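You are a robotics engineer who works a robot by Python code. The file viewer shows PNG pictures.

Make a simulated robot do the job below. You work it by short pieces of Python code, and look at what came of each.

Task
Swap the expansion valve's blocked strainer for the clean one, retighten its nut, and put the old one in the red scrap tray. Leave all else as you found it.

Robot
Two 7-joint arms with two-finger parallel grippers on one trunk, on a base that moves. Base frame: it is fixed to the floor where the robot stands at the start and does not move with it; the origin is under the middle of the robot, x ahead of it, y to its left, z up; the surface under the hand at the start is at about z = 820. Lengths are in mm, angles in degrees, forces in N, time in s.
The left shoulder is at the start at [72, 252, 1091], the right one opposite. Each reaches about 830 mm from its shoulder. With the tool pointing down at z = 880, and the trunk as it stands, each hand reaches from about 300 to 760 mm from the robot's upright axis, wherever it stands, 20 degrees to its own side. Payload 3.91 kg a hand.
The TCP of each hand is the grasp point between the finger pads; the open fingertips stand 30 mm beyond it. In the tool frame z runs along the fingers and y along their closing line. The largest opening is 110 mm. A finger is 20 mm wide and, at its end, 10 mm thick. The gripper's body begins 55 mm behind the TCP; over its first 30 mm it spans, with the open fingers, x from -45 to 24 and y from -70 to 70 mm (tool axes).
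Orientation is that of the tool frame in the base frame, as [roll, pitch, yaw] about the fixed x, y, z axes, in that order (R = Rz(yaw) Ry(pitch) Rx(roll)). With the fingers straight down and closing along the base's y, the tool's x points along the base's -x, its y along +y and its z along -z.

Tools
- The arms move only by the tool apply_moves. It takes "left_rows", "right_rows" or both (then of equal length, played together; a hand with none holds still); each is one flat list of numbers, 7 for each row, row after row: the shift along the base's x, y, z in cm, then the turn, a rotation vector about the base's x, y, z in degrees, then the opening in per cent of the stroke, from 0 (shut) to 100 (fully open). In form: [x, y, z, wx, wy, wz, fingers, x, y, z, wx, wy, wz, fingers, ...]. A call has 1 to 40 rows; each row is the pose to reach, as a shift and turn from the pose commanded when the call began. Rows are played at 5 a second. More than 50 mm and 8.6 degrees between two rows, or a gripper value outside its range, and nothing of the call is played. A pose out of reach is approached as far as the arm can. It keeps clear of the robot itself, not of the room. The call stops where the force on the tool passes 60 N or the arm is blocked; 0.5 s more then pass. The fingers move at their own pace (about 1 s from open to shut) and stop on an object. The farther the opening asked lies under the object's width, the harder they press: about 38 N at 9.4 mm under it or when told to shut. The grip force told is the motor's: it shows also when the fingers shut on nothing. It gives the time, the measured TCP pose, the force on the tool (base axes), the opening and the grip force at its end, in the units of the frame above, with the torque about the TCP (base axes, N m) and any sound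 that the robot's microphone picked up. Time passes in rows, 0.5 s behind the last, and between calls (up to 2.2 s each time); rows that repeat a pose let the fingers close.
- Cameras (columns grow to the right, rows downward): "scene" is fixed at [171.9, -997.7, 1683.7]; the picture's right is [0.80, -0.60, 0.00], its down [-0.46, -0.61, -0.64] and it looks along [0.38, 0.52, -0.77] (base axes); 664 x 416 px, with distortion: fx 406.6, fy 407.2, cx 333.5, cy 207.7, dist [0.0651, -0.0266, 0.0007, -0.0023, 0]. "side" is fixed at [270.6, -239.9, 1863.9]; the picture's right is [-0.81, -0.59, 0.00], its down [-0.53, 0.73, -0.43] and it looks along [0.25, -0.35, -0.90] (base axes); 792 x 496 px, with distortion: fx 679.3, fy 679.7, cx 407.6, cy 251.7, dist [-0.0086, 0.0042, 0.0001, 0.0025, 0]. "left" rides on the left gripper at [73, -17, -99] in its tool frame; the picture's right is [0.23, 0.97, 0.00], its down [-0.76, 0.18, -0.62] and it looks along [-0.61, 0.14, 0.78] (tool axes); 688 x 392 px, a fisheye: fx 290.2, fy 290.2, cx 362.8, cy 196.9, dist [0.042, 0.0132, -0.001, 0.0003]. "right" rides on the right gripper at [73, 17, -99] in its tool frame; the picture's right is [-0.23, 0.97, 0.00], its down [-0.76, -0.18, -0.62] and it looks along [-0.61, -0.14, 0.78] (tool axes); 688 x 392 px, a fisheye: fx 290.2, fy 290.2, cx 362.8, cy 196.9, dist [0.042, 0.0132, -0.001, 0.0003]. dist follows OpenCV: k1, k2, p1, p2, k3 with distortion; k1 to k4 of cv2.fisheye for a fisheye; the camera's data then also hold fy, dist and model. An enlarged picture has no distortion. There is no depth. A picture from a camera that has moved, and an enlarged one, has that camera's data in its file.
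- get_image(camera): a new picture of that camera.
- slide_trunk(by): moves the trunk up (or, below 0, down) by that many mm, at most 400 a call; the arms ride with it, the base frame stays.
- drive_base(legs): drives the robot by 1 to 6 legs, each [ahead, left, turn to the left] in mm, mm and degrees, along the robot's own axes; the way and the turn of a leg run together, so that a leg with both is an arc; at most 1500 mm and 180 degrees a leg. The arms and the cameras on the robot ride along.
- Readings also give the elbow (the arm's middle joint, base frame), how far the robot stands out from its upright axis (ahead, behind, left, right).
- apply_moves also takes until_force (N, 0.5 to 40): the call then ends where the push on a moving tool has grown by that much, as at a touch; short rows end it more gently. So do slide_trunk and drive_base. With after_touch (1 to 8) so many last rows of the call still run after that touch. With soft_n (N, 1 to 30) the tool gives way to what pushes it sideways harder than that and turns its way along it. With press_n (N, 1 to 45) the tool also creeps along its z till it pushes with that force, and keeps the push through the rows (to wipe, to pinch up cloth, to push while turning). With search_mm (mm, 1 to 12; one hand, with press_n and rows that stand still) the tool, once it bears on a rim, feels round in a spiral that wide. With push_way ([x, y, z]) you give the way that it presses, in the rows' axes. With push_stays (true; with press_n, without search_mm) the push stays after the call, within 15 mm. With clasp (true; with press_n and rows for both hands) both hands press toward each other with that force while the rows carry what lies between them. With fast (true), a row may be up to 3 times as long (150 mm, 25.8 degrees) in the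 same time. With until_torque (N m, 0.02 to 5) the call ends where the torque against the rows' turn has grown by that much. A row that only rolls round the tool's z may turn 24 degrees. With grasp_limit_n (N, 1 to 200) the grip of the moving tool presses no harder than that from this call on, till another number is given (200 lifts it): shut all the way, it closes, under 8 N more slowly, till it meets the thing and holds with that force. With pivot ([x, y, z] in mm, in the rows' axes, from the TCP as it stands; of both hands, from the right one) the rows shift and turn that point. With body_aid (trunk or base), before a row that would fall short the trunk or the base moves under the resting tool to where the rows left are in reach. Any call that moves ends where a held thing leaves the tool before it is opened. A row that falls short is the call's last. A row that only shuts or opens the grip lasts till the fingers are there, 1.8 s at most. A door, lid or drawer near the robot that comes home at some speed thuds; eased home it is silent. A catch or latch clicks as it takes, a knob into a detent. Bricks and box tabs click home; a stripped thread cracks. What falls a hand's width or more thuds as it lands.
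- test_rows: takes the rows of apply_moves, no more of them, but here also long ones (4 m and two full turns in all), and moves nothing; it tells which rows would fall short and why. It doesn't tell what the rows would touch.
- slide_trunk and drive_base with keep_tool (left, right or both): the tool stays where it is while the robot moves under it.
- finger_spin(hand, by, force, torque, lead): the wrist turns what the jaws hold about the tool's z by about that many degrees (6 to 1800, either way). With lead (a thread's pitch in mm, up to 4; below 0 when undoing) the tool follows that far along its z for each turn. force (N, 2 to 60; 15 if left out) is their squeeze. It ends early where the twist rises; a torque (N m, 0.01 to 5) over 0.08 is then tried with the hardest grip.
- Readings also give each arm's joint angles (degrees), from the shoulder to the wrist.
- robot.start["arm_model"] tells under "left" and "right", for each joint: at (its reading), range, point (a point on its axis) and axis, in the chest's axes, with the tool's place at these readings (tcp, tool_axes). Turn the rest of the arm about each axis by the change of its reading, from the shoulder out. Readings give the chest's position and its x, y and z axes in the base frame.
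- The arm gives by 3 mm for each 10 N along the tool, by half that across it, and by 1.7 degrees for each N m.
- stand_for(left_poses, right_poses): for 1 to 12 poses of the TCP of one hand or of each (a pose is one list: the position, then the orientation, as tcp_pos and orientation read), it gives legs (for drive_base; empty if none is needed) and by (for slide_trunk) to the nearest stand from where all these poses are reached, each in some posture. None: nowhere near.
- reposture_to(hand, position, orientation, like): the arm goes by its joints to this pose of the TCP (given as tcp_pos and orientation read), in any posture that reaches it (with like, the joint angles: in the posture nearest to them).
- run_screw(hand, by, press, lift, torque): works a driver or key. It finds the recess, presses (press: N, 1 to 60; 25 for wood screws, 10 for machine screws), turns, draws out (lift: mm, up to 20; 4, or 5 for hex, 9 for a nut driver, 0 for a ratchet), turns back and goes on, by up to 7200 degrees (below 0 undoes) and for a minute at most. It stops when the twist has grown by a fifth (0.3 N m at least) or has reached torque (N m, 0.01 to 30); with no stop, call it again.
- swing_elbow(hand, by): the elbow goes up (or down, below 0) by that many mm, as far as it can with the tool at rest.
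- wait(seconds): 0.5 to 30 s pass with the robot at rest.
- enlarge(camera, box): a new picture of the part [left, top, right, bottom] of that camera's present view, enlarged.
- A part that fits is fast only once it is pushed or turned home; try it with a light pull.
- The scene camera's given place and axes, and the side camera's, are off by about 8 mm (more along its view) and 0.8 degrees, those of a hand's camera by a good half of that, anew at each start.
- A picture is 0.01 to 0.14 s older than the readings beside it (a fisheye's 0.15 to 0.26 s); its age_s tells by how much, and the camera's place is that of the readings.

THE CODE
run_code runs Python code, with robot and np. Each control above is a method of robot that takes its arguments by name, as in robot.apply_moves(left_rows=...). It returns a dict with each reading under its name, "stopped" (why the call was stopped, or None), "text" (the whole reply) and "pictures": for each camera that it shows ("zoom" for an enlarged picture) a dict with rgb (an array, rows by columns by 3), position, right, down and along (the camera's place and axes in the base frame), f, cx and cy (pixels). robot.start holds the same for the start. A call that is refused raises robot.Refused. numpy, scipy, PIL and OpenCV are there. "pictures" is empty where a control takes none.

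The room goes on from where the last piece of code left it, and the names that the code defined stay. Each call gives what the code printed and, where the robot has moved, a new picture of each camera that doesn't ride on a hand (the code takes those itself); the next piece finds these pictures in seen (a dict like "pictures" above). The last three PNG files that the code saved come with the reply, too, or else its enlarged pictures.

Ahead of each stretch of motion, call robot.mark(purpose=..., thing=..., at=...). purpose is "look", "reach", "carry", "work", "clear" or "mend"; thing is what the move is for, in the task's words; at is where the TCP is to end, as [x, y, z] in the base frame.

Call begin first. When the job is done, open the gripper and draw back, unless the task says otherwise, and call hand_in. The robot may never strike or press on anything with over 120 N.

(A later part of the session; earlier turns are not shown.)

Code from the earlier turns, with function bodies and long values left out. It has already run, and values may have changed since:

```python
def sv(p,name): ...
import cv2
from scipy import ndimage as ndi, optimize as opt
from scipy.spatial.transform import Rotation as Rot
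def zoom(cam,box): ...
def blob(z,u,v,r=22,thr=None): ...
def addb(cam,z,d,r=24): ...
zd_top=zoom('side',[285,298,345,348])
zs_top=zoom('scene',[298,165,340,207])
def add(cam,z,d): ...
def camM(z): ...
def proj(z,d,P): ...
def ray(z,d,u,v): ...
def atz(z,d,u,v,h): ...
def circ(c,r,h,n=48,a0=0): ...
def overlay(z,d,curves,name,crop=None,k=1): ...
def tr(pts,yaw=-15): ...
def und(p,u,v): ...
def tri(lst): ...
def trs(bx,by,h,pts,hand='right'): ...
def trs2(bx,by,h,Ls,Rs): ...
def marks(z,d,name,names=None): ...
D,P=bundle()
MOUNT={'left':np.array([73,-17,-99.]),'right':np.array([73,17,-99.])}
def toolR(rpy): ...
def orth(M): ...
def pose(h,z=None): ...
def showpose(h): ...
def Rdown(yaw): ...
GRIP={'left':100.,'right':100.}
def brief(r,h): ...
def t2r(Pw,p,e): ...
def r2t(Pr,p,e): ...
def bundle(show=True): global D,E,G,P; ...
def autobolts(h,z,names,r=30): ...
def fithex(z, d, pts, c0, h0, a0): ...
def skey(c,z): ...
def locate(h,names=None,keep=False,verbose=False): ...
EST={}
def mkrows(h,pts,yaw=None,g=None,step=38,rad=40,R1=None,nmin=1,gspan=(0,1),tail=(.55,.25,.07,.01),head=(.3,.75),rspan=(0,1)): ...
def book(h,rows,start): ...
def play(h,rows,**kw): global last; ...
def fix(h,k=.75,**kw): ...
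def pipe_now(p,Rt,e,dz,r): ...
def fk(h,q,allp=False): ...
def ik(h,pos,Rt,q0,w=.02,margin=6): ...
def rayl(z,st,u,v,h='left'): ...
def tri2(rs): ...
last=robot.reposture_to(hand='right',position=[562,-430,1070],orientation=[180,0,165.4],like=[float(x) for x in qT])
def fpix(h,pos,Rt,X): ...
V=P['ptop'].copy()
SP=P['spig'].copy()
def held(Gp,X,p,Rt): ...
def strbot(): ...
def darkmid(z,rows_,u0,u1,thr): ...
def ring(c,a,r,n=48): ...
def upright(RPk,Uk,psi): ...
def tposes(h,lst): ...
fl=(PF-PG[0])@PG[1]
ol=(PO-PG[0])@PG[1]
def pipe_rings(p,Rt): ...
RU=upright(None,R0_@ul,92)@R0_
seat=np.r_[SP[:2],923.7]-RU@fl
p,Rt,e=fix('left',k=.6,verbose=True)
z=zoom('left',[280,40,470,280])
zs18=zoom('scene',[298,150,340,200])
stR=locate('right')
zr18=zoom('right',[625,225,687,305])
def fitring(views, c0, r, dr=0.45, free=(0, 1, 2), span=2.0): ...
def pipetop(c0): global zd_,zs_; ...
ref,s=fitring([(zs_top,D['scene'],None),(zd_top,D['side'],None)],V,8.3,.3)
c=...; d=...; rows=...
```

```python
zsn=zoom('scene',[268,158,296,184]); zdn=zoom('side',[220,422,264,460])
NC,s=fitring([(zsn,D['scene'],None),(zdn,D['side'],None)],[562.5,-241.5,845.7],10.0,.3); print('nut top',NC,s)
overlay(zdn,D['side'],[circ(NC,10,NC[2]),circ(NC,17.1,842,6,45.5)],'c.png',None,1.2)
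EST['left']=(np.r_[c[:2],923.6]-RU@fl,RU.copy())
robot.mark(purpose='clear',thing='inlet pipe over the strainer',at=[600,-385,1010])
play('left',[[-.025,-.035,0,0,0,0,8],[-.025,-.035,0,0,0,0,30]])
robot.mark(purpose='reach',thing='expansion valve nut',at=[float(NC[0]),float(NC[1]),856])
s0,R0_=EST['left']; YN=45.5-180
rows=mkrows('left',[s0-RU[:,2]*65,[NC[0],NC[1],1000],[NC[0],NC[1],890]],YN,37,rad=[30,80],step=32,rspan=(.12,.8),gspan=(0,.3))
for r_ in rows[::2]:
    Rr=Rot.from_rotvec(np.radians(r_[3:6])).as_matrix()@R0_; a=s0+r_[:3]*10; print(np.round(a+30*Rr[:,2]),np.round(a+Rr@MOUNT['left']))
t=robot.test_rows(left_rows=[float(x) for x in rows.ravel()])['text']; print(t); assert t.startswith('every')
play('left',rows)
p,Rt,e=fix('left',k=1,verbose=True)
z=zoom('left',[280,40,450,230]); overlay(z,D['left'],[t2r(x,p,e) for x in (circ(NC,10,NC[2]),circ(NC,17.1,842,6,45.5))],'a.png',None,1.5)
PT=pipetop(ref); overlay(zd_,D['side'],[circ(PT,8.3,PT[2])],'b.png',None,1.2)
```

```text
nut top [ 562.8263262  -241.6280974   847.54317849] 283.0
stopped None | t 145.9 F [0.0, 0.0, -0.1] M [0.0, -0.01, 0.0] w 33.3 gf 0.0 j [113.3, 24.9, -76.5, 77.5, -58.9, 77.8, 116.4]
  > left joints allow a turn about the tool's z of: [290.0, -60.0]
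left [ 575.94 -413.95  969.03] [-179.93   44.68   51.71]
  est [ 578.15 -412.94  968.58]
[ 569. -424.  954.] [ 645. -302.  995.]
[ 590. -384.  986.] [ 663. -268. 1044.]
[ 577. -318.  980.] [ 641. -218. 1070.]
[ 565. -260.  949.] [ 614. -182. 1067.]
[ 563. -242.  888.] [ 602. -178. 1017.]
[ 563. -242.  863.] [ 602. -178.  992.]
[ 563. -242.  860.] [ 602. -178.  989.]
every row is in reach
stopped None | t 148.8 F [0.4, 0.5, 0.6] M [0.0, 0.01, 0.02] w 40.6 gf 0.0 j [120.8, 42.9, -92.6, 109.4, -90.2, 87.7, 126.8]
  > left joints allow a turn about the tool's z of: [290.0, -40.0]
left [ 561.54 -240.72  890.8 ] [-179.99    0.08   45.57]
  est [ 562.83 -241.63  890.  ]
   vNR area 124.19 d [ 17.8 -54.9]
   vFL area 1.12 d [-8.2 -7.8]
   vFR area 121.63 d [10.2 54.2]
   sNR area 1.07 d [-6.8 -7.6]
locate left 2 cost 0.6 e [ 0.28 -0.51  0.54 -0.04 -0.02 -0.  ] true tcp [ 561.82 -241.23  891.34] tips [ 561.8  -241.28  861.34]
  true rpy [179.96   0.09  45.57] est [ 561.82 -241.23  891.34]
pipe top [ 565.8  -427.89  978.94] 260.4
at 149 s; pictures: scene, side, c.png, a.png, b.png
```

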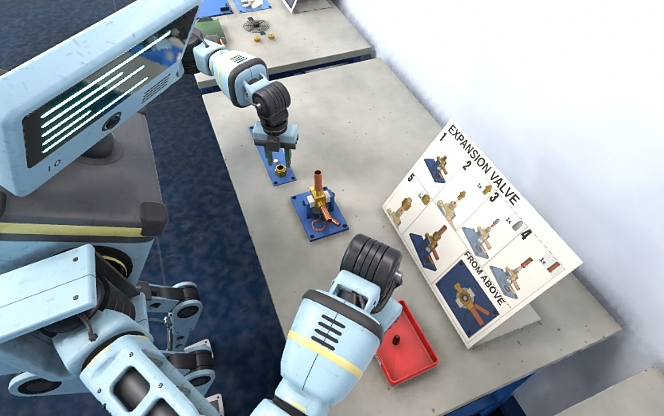

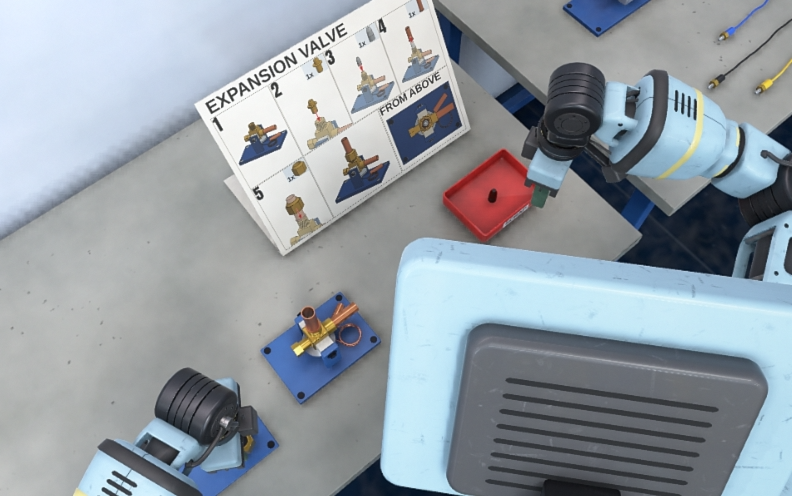

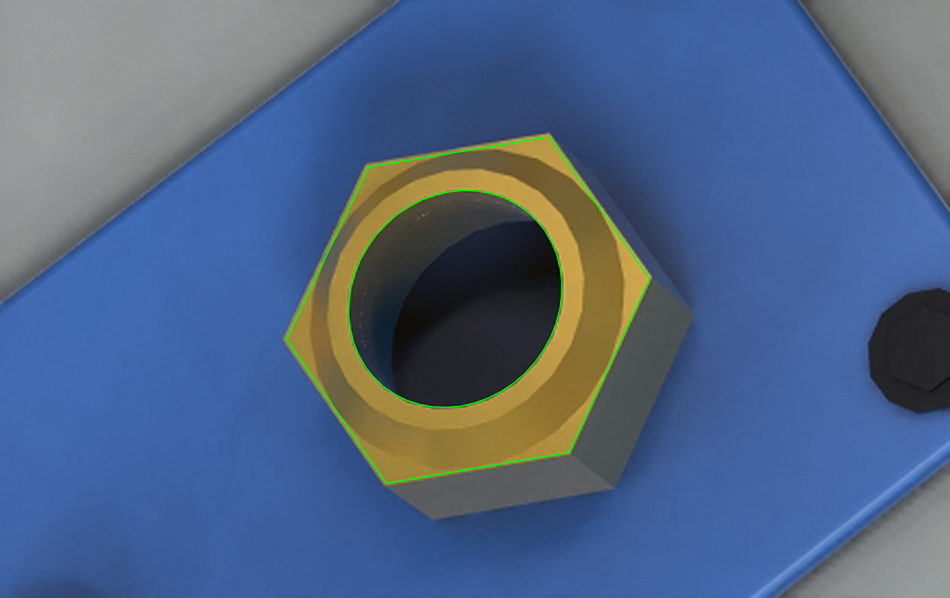

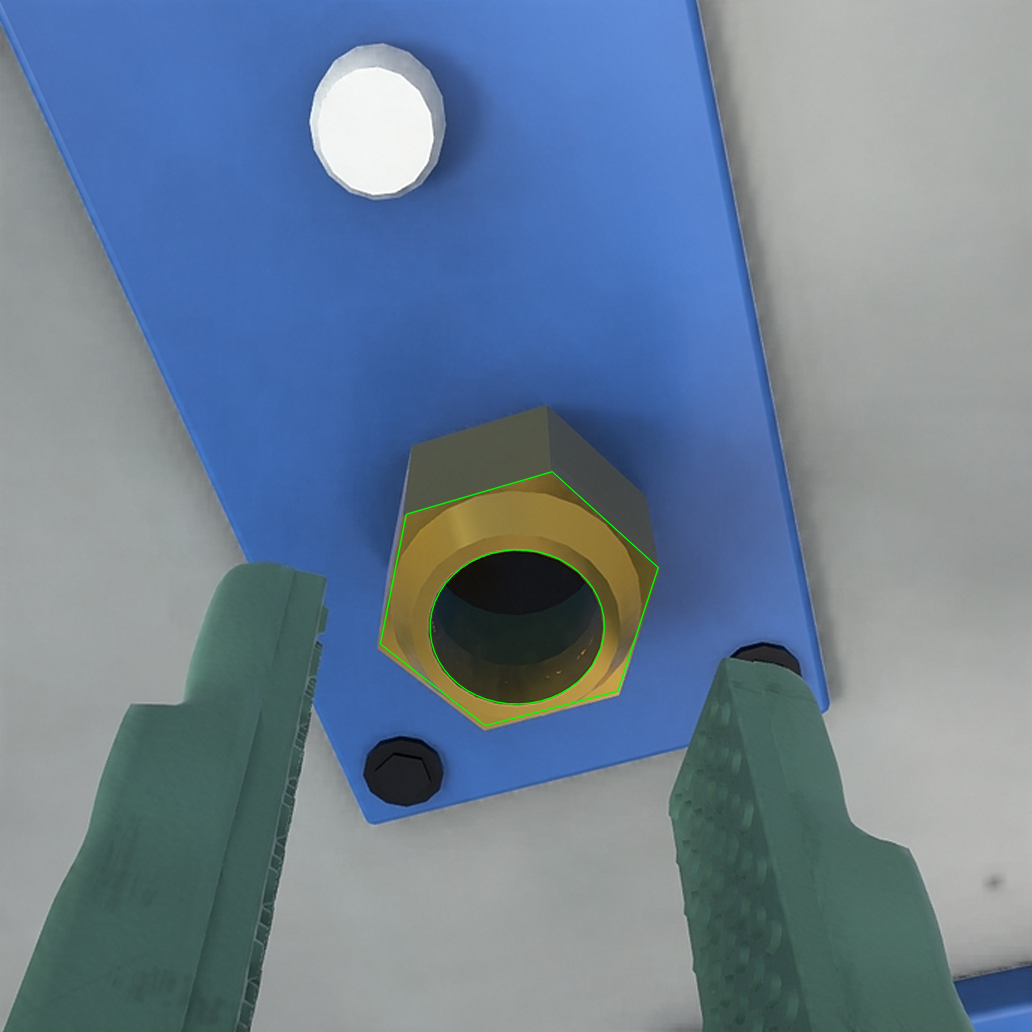

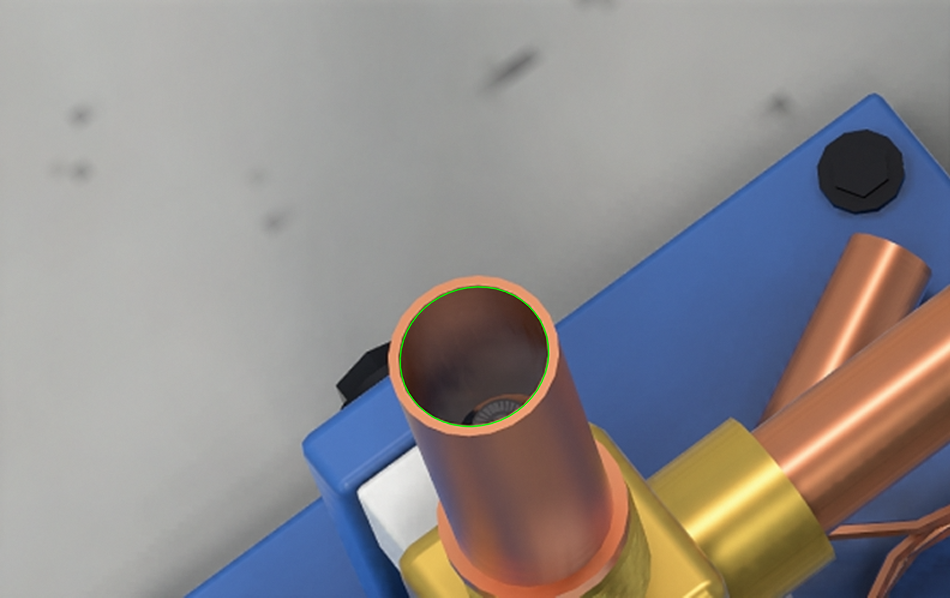

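```python
EST['left']=(np.array([562.0,-241.3,890.5]),EST['left'][1])
play('left',mkrows('left',[[NC[0],NC[1],855.8]],step=14,tail=(.5,.15,.02)))
p,Rt,e=fix('left',k=1)
d=np.clip(NC[:2]-EST['left'][0][:2],-1.2,1.2)*.6
play('left',[[d[0]/10,d[1]/10,0,0,0,0,18]])
p,Rt,e=fix('left',k=1)
z=zoom('left',[280,80,450,260])
zloc=(p+e[:3])[2]-NC[2]; print('nut top in tool z',zloc)
def nutloc(z,zloc):
    p,Rt=pose('left',z); g=cv2.GaussianBlur(z['rgb'][...,0].astype(float),(0,0),.8)
    def sc(x):
        a=proj(z,D['left'],p+circ(x,10.3,zloc)@Rt.T); b=proj(z,D['left'],p+circ(x,9.7,zloc)@Rt.T)
        return -np.mean(np.abs(ndi.map_coordinates(g,a.T[::-1],order=1)-ndi.map_coordinates(g,b.T[::-1],order=1)))
    gr=[(sc((a,b)),a,b) for a in np.arange(-2,2.01,.1) for b in np.arange(-.6,.61,.1)]
    return min(gr)
s,a,b=nutloc(z,zloc); print(s,a,b); NL=np.array([a,b,zloc])
overlay(z,D['left'],[p+circ(NL,10,zloc)@Rt.T,p+circ(NL,17.2,zloc+24.8,6,0)@Rt.T],'a.png',None,1.5)
```

```text
stopped None | t 150.6 F [0.3, 0.2, -1.2] M [0.01, 0.02, 0.0] w 40.6 gf 0.0 j [117.2, 42.5, -94.2, 108.5, -93.9, 84.8, 126.6]
  > left joints allow a turn about the tool's z of: [290.0, -40.0]
left [ 562.19 -243.02  855.34] [-179.9     0.21   45.51]
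  est [ 562.83 -241.63  855.8 ]
locate left 2 cost 1.4 e [ 0.84  0.89  0.05 -0.02 -0.03  0.03] true tcp [ 563.03 -242.14  855.39] tips [ 562.94 -242.19  825.39]
  true rpy [-179.94    0.2    45.54] est [ 563.03 -242.14  855.39]
stopped None | t 151.4 F [-0.4, 0.8, 0.8] M [0.01, -0.02, -0.02] w 29.6 gf 38.6 j [117.2, 42.5, -94.2, 108.5, -93.9, 84.8, 126.6]
  > left joints allow a turn about the tool's z of: [290.0, -40.0]
left [ 562.13 -243.13  855.63] [-179.92    0.2    45.5 ]
  est [ 562.91 -241.83  855.39]
locate left 2 cost 1.1 e [ 0.62  0.79  0.35 -0.02 -0.02  0.05] true tcp [ 562.75 -242.35  855.98] tips [ 562.66 -242.4   825.98]
  true rpy [-179.95    0.19   45.55] est [ 562.75 -242.35  855.98]
nut top in tool z 8.434506146831382
-76.7668671099163 0.40000000000000213 -1.1102230246251565e-16
at 151 s; pictures: scene, side, a.png
```

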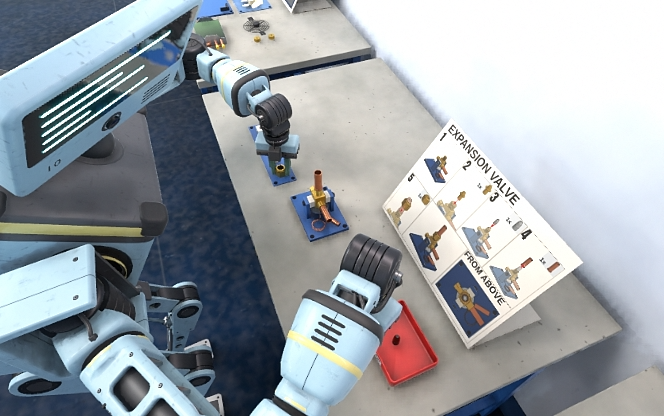

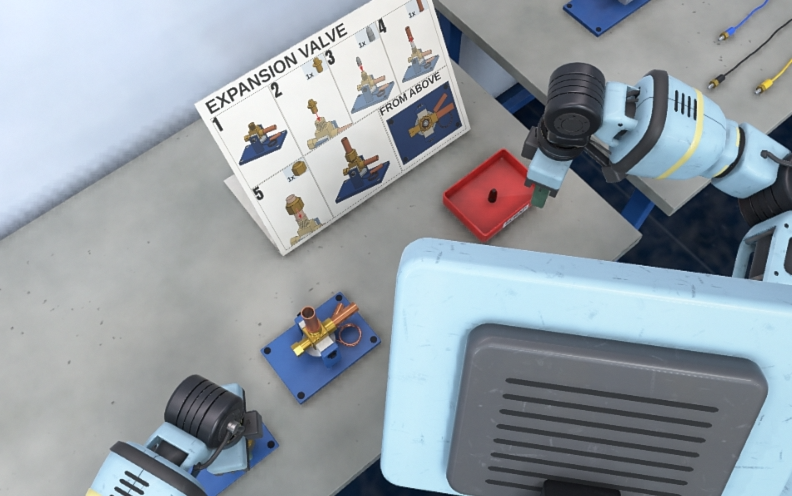

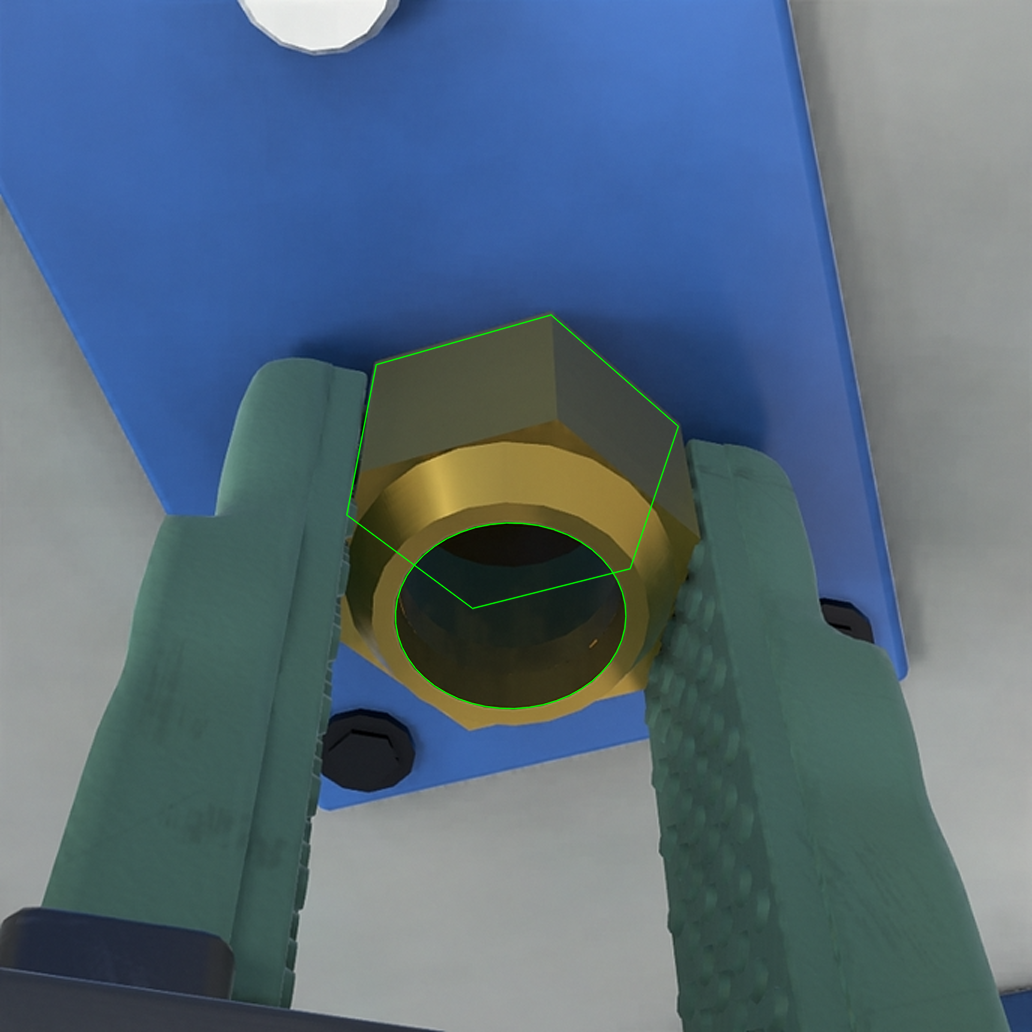

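```python
robot.mark(purpose='carry',thing='expansion valve nut',at=[565.6,-428.6,952])
s0,R0_=EST['left']; offN=(R0_@[NL[0],NL[1],0])[:2]
tg=PT[:2]-offN
rows=mkrows('left',[[s0[0],s0[1],1010],[*tg,1070],[*tg,1021]],rad=[110,45],step=28)
play('left',rows)
def nutnow():
    p,Rt,e=fix('left',k=1); b=r2t([p+Rt@(NL+[0,0,24.8]),p+Rt@NL],p,e); print('nut bottom',np.round(b[0],2),'top',np.round(b[1],2)); return b,(p,Rt,e)
b,(p,Rt,e)=nutnow()
z=zoom('left',[280,80,450,260]); overlay(z,D['left'],[p+circ(NL,10,zloc)@Rt.T,p+circ(NL,17.2,zloc+24.8,6,0)@Rt.T,t2r(circ(PT,9.45,PT[2]),p,e)],'a.png',None,1.5)
stR=locate('right'); zr=zoom('right',[625,225,687,305]); overlay(zr,D['right'],[t2r(r2t(p+circ(NL,17.2,zloc+24.8,6,0)@Rt.T,p,e),stR[0],stR[2]),t2r(circ(PT,9.45,PT[2]),stR[0],stR[2])],'b.png',None,1.5)
```

```text
stopped None | t 155.0 F [-0.6, -0.5, -0.7] M [-0.03, -0.02, -0.03] w 29.6 gf 37.8 j [132.8, 9.7, -87.2, 76.9, -78.9, 97.4, 128.5]
  > left joints allow a turn about the tool's z of: [300.0, -40.0]
left [ 564.54 -428.93 1019.94] [-179.95    0.12   45.58]
  est [ 565.52 -428.18 1021.  ]
locate left 2 cost 1.8 e [ 0.29  0.25  1.13 -0.02 -0.03 -0.08] true tcp [ 564.83 -428.67 1021.07] tips [ 564.78 -428.71  991.07]
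  true rpy [-179.99    0.11   45.5 ] est [ 564.83 -428.67 1021.07]
nut bottom [ 565.05 -428.43  987.84] top [ 565.09 -428.4  1012.64]
locate right 4 cost 2.4 e [ 0.02 -1.3   0.33  0.09 -0.08  0.05] true tcp [ 404.02 -790.98 1000.87] tips [ 404.08 -790.91  970.87]
at 155 s; pictures: scene, side, a.png, b.png
```

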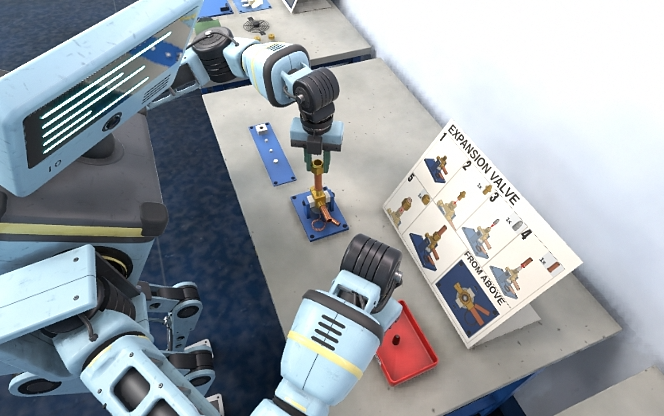

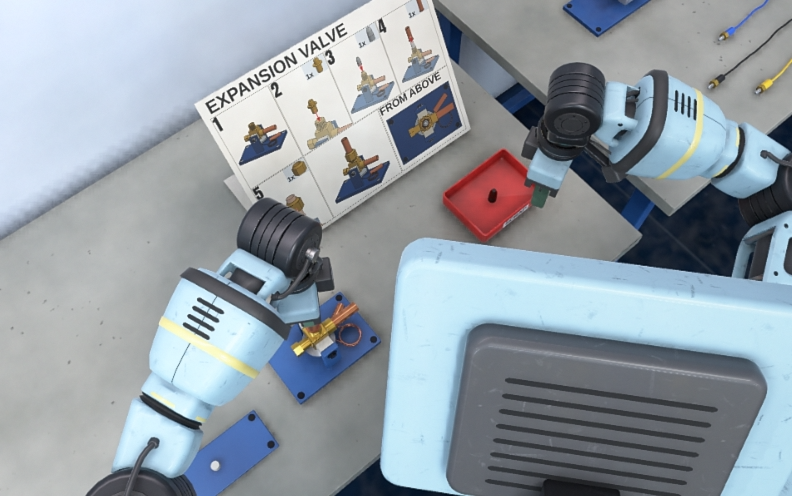

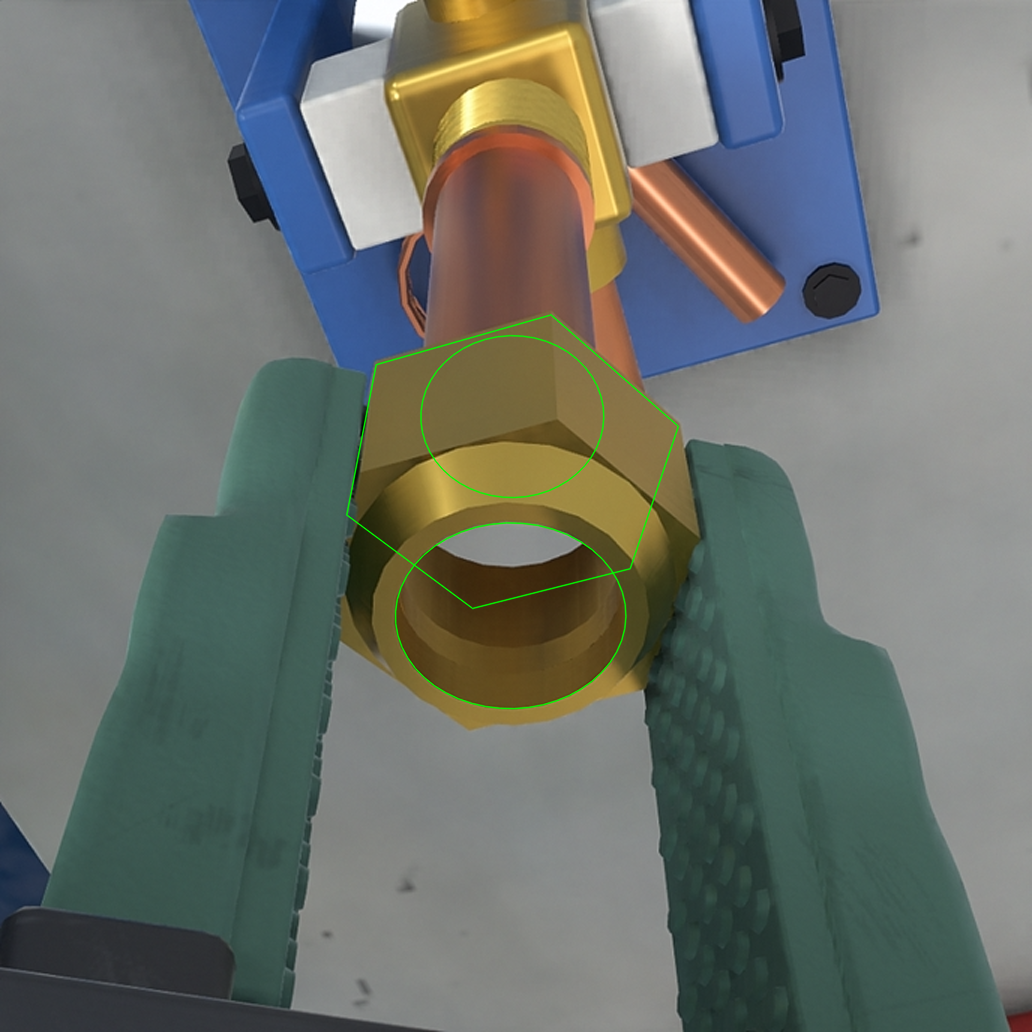

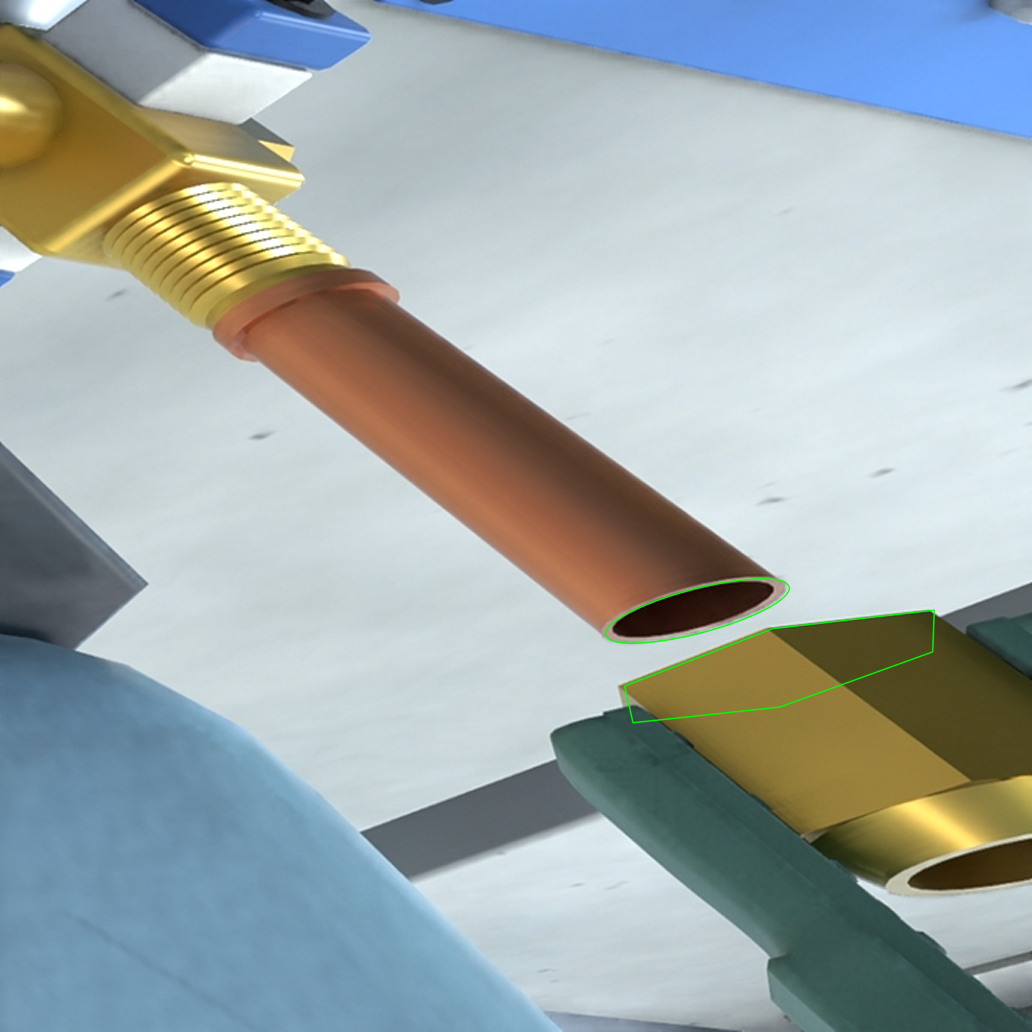

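```python
d=np.r_[(PT[:2]-b[1][:2])*.7,-21]
rows=[[d[0]/10*min(1,f*3),d[1]/10*min(1,f*3),d[2]/10*f,0,0,0,18] for f in (.1,.3,.52,.74,.92,1)]
play('left',rows,until_force=4)
b,st=nutnow()
if last['stopped'] is None:
    d=np.clip((PT[:2]-b[1][:2])*.5,-.6,.6)
    rows=[[d[0]/10,d[1]/10,-z_/10,0,0,0,18] for z_ in (1,3,5.5,8,11,15,19.5,24,28.5,32,34,34.5)]
    play('left',rows,until_force=4)
    b,st=nutnow()
sv(zoom('left',[280,80,450,260]),'a.png'); sv(zoom('right',[625,225,687,305]),'b.png')
```

```text
stopped None | t 156.5 F [0.3, 0.1, -1.3] M [-0.03, 0.0, 0.03] w 29.6 gf 37.9 j [131.0, 10.3, -88.2, 78.2, -80.2, 95.7, 129.0]
  > left joints allow a turn about the tool's z of: [300.0, -40.0]
left [ 565.47 -427.73 1000.21] [-179.99    0.17   45.44]
  est [ 565.32 -428.32 1000.07]
locate left 2 cost 4.0 e [ 0.13 -0.02  1.95 -0.03 -0.02  0.03] true tcp [ 565.6  -427.76 1002.17] tips [ 565.54 -427.83  972.17]
  true rpy [179.97   0.18  45.48] est [ 565.6  -427.76 1002.17]
nut bottom [ 565.82 -427.56  968.93] top [ 565.86 -427.49  993.73]
stopped stopped in row 6 (left hand): the force on the tool changed by as much as was asked; the commanded pose now lies on the row's line, as far along as the tool got | t 158.3 F [-0.1, -0.4, -0.9] M [0.0, 0.02, -0.03] w 29.6 gf 37.9 j [130.3, 10.4, -88.6, 78.6, -80.8, 95.0, 129.1]
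  > left joints allow a turn about the tool's z of: [300.0, -40.0]
  > stopped in row 6 (left hand): the force on the tool changed by as much as was asked; the commanded pose now lies on the row's line, as far along as the tool got
left [ 564.96 -428.44  992.38] [-179.9     0.16   45.6 ]
  est [ 564.96 -428.44  992.38]
locate left 2 cost 2.3 e [ 1.21  0.28 -0.7   0.01 -0.08 -0.09] true tcp [ 566.17 -428.16  991.68] tips [ 566.12 -428.19  961.68]
  true rpy [-179.96    0.1    45.51] est [ 566.17 -428.16  991.68]
nut bottom [ 566.39 -427.9   958.44] top [ 566.44 -427.88  983.24]
at 158 s; pictures: scene, side, a.png, b.png
```

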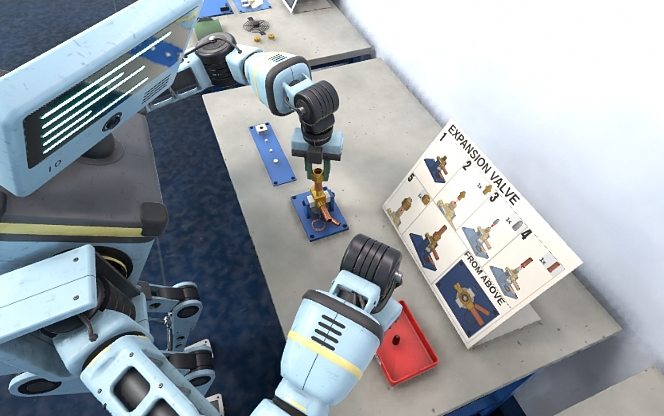

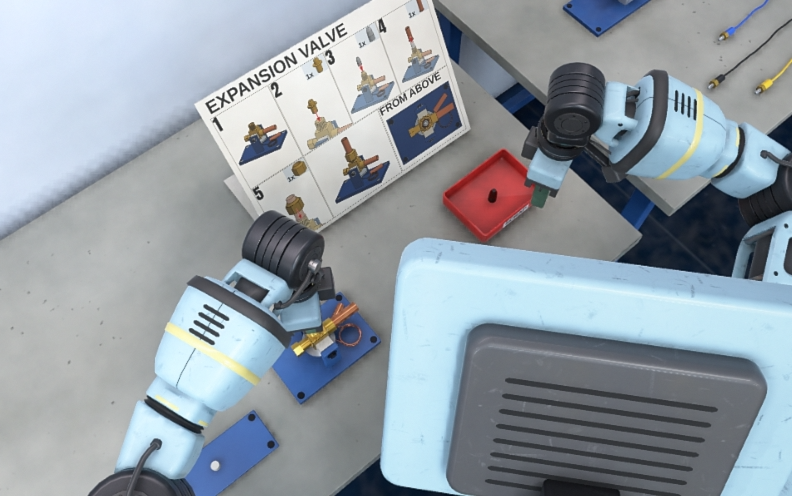

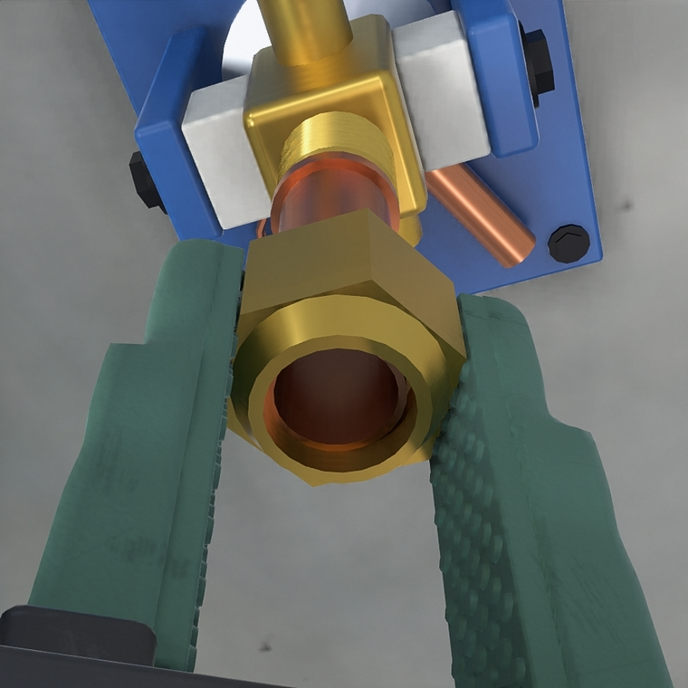

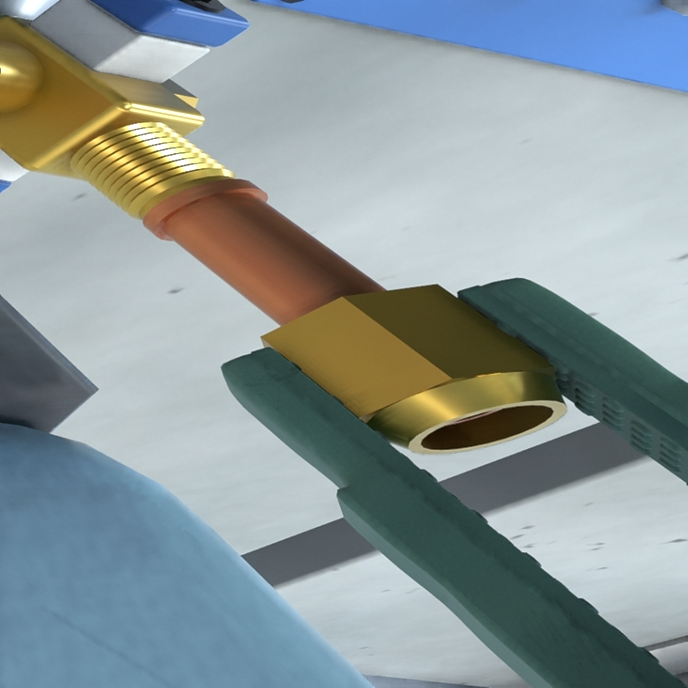

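```python
p,Rt,e=st
z=zoom('left',[330,150,400,220]); 
cc,s=fitring([(z,D['left'],st)],PT,8.3,.25,span=.5); print(cc,s)
overlay(z,D['left'],[p+circ(NL,10,zloc)@Rt.T,t2r(circ(PT,8.3,PT[2]),p,e)],'a.png',None,1.5)
zs=zoom('scene',[308,162,328,182]); overlay(zs,D['scene'],[circ(b[1],10,b[1][2]),circ(PT,8.3,PT[2])],'b.png',None,1.5)
```

```text
[ 565.4557865  -428.5099402   978.13929321] 33.8
at 158 s; pictures: a.png, b.png
```

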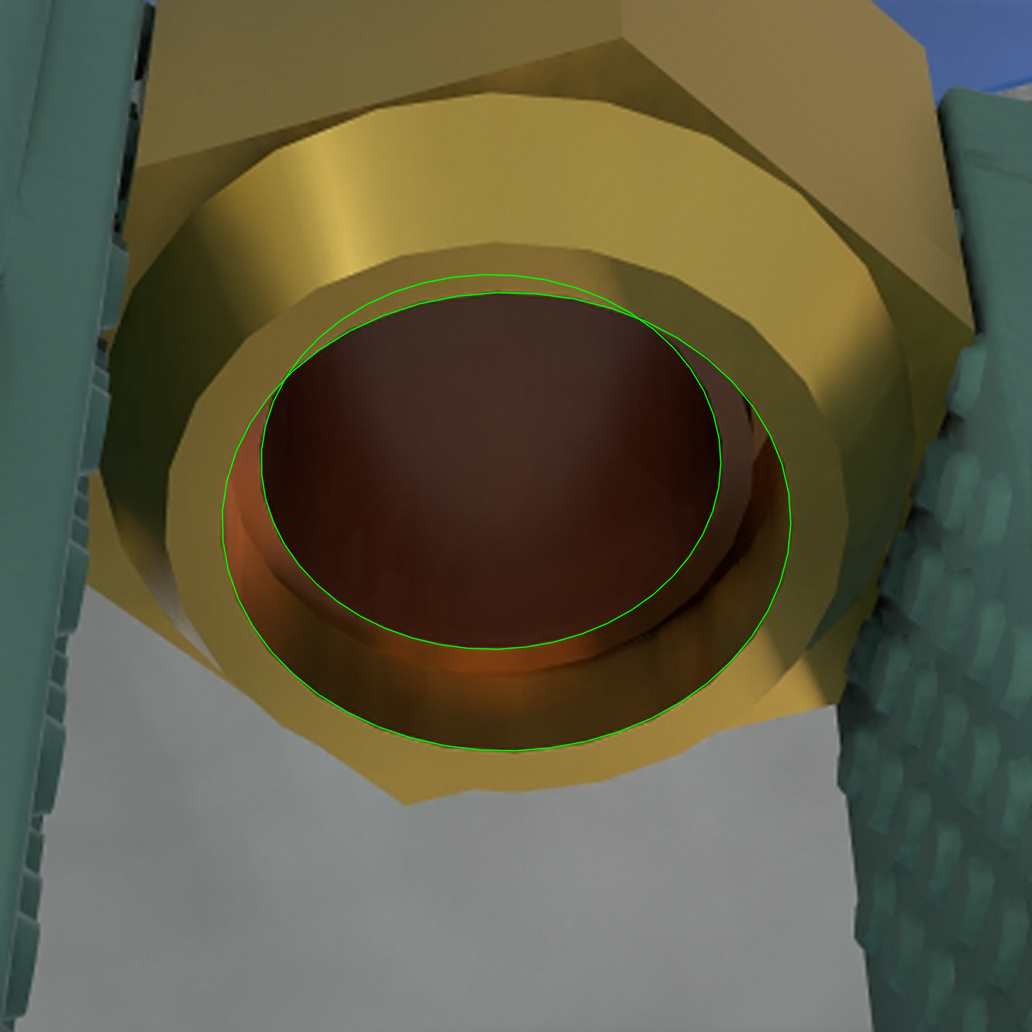

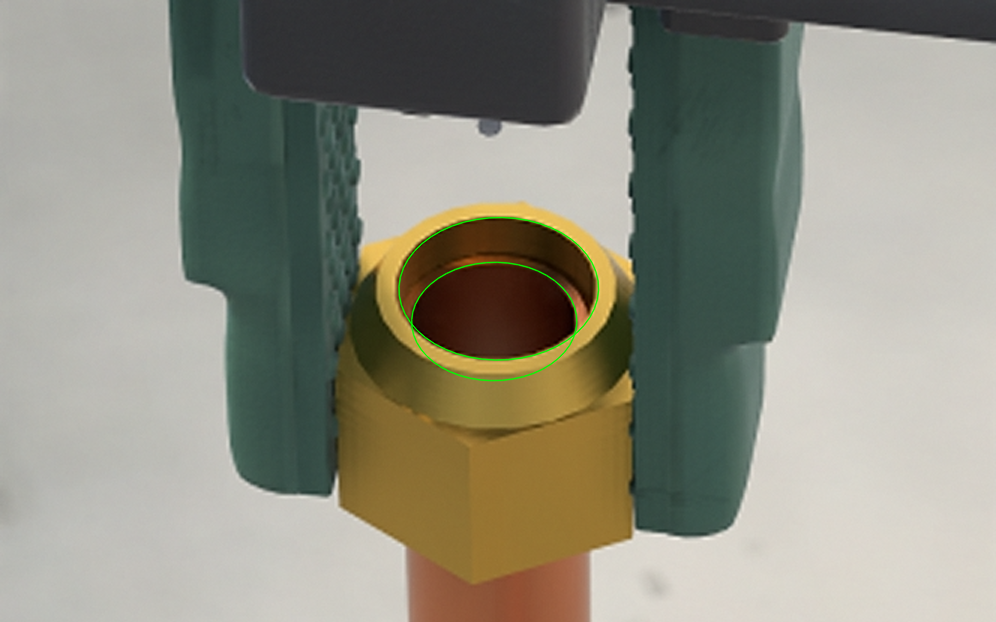

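```python
rows=[[-.06,0,.03,0,0,0,18],[-.06,0,-.02,0,0,0,18]]+[[-.06,0,-z_/10,0,0,0,18] for z_ in (1.2,3,6,10,14.5,19,23,25.5,26)]
play('left',rows,until_force=4)
b,st=nutnow()
sv(zoom('left',[280,80,450,260]),'a.png'); sv(zoom('right',[625,225,687,305]),'b.png')
```

```text
stopped None | t 160.8 F [0.2, 0.3, -0.8] M [0.0, 0.0, 0.0] w 29.6 gf 37.9 j [128.1, 10.8, -89.8, 79.9, -82.6, 92.9, 129.7]
  > left joints allow a turn about the tool's z of: [300.0, -40.0]
left [ 565.34 -427.66  966.54] [-179.96    0.12   45.47]
  est [ 565.57 -428.16  965.68]
locate left 2 cost 0.3 e [ 0.36 -0.14  0.39 -0.01 -0.02  0.02] true tcp [ 565.7  -427.8   966.93] tips [ 565.65 -427.84  936.93]
  true rpy [-179.99    0.11   45.49] est [ 565.7  -427.8   966.93]
nut bottom [ 565.92 -427.56  933.7 ] top [ 565.96 -427.53  958.5 ]
at 161 s; pictures: scene, side, a.png, b.png
```

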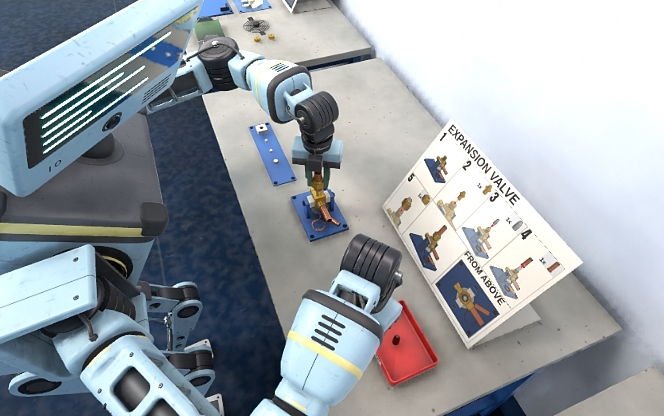

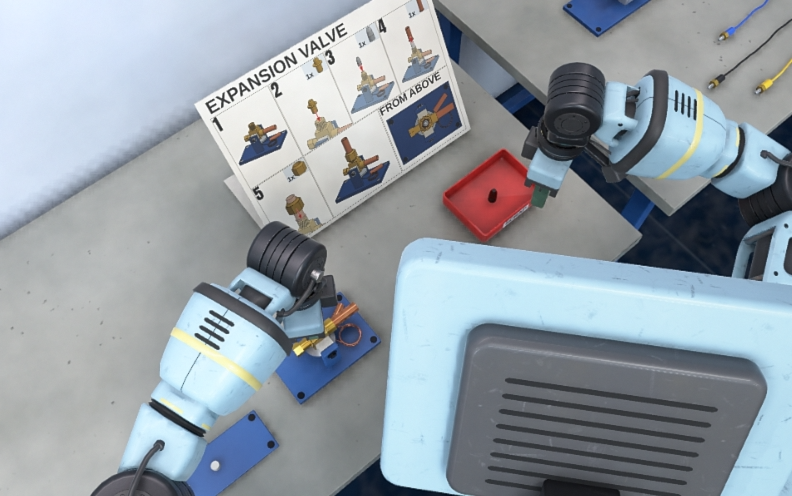

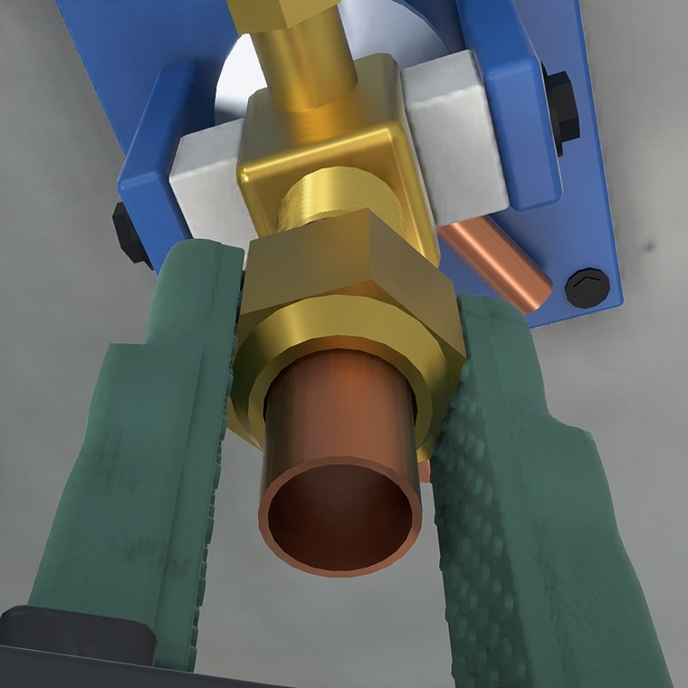

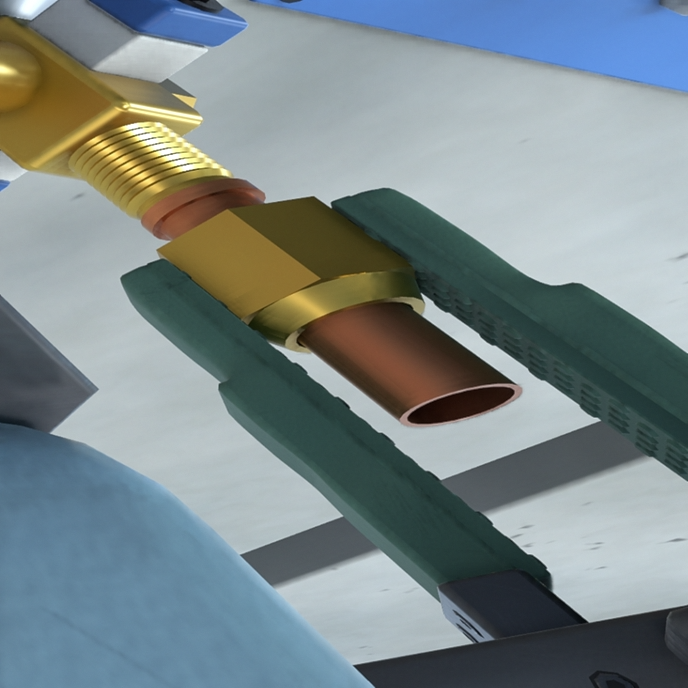

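```python
rows=[[0,-.07*min(1,k/2),-z_/10,0,0,0,18] for k,z_ in enumerate((1,3,5,7,9,11,12.5,14,15.5,17,18.5,20),1)]
play('left',rows,until_force=4)
b,st=nutnow()
sv(zoom('left',[280,80,450,260]),'a.png'); sv(zoom('right',[615,215,687,295]),'b.png')
```

```text
stopped stopped in row 11 (left hand): the force on the tool changed by as much as was asked; the commanded pose now lies on the row's line, as far along as the tool got | t 163.6 F [0.1, 0.1, -0.1] M [-0.01, 0.01, -0.02] w 29.6 gf 37.9 j [126.9, 10.8, -90.5, 80.3, -83.7, 91.7, 129.9]
  > left joints allow a turn about the tool's z of: [300.0, -40.0]
  > stopped in row 11 (left hand): the force on the tool changed by as much as was asked; the commanded pose now lies on the row's line, as far along as the tool got
left [ 564.72 -428.79  951.96] [-179.96    0.05   45.47]
  est [ 564.72 -428.79  951.96]
locate left 2 cost 0.5 e [ 0.67 -0.17 -0.19 -0.02 -0.03 -0.02] true tcp [ 565.39 -428.95  951.77] tips [ 565.38 -428.97  921.77]
  true rpy [-180.      0.04   45.45] est [ 565.39 -428.95  951.77]
nut bottom [ 565.66 -428.68  918.54] top [ 565.67 -428.67  943.34]
at 164 s; pictures: scene, side, a.png, b.png
```

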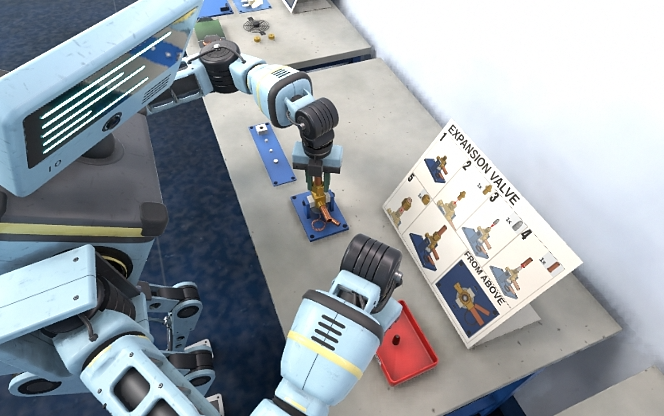

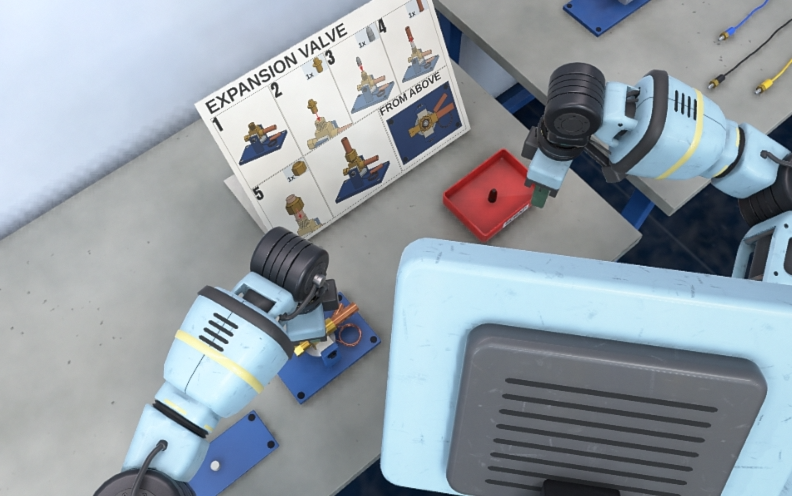

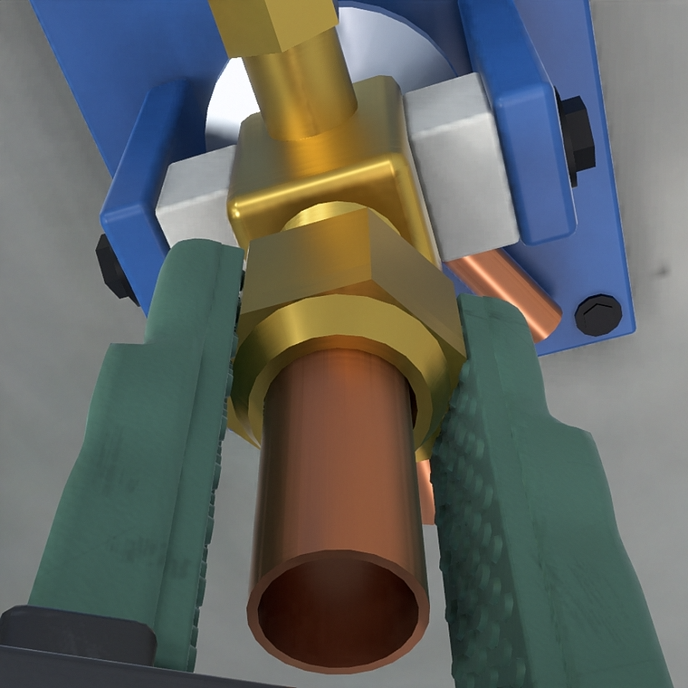

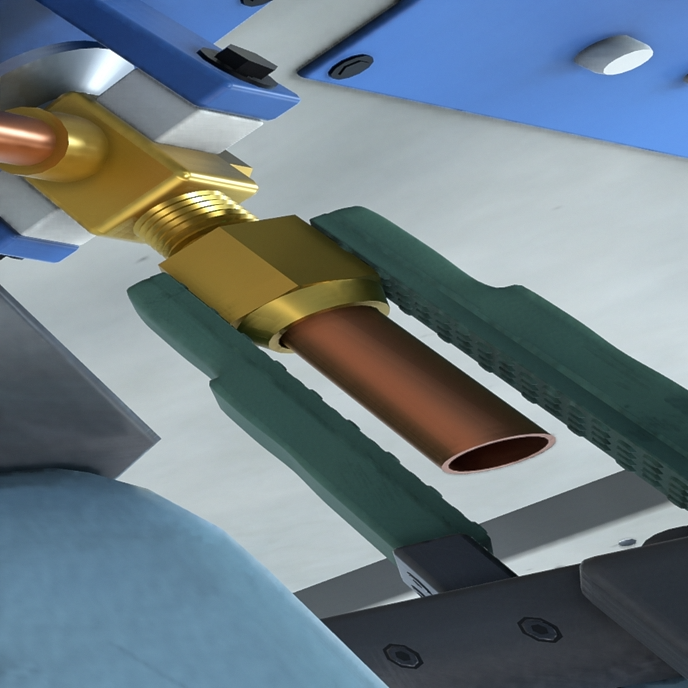

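```python
robot.mark(purpose='work',thing='expansion valve nut',at=[565.7,-428.6,945])
last=robot.finger_spin(hand='left',by=720,force=20,torque=0.3,lead=1.8)
brief(last,'left'); EST.pop('left'); GRIP['left']=last['left_grip_width']/1.1
st=fix('left',k=1); stR=locate('right')
def nutcurves(h,a0): return [circ(SP,17.2,h,6,a0),circ(SP,17.2,h+19.6,6,a0),circ(SP,12,h+24.8)]
a0=Rot.from_matrix(st[1]).as_euler('xyz',degrees=True)[2]
z=zoom('left',[280,80,450,260]); overlay(z,D['left'],[t2r(x,st[0],st[2]) for x in nutcurves(914.95,a0)],'a.png',None,1.5)
zr=zoom('right',[615,215,687,295]); overlay(zr,D['right'],[t2r(x,stR[0],stR[2]) for x in nutcurves(914.95,a0)],'b.png',None,1.5)
```

```text
stopped None | t 189.2 F [-0.4, 0.2, 0.4] M [-0.01, -0.02, 0.01] w 45.7 gf 0.2 j [119.5, 10.2, -80.7, 80.2, -92.3, 99.0, -50.1]
  > left_mean force: [-0.03, 0.31, 0.2]
  > right_mean force: [0.09, -0.35, 0.5]
  > fingers rolled: 720.0
  > strokes: 5
left [ 565.34 -429.42  948.54] [ 179.89    0.01 -134.7 ]
locate left 3 cost 0.9 e [ 0.08  0.52 -0.76  0.01 -0.01 -0.07] true tcp [ 565.42 -428.9   947.78] tips [ 565.38 -428.85  917.78]
  true rpy [ 179.89    0.02 -134.77] est [ 565.42 -428.9   947.78]
locate right 4 cost 2.1 e [ 0.05 -1.21  0.31  0.09 -0.08  0.05] true tcp [ 403.96 -790.9  1000.85] tips [ 404.01 -790.82  970.85]
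at 189 s; pictures: scene, side, a.png, b.png
```

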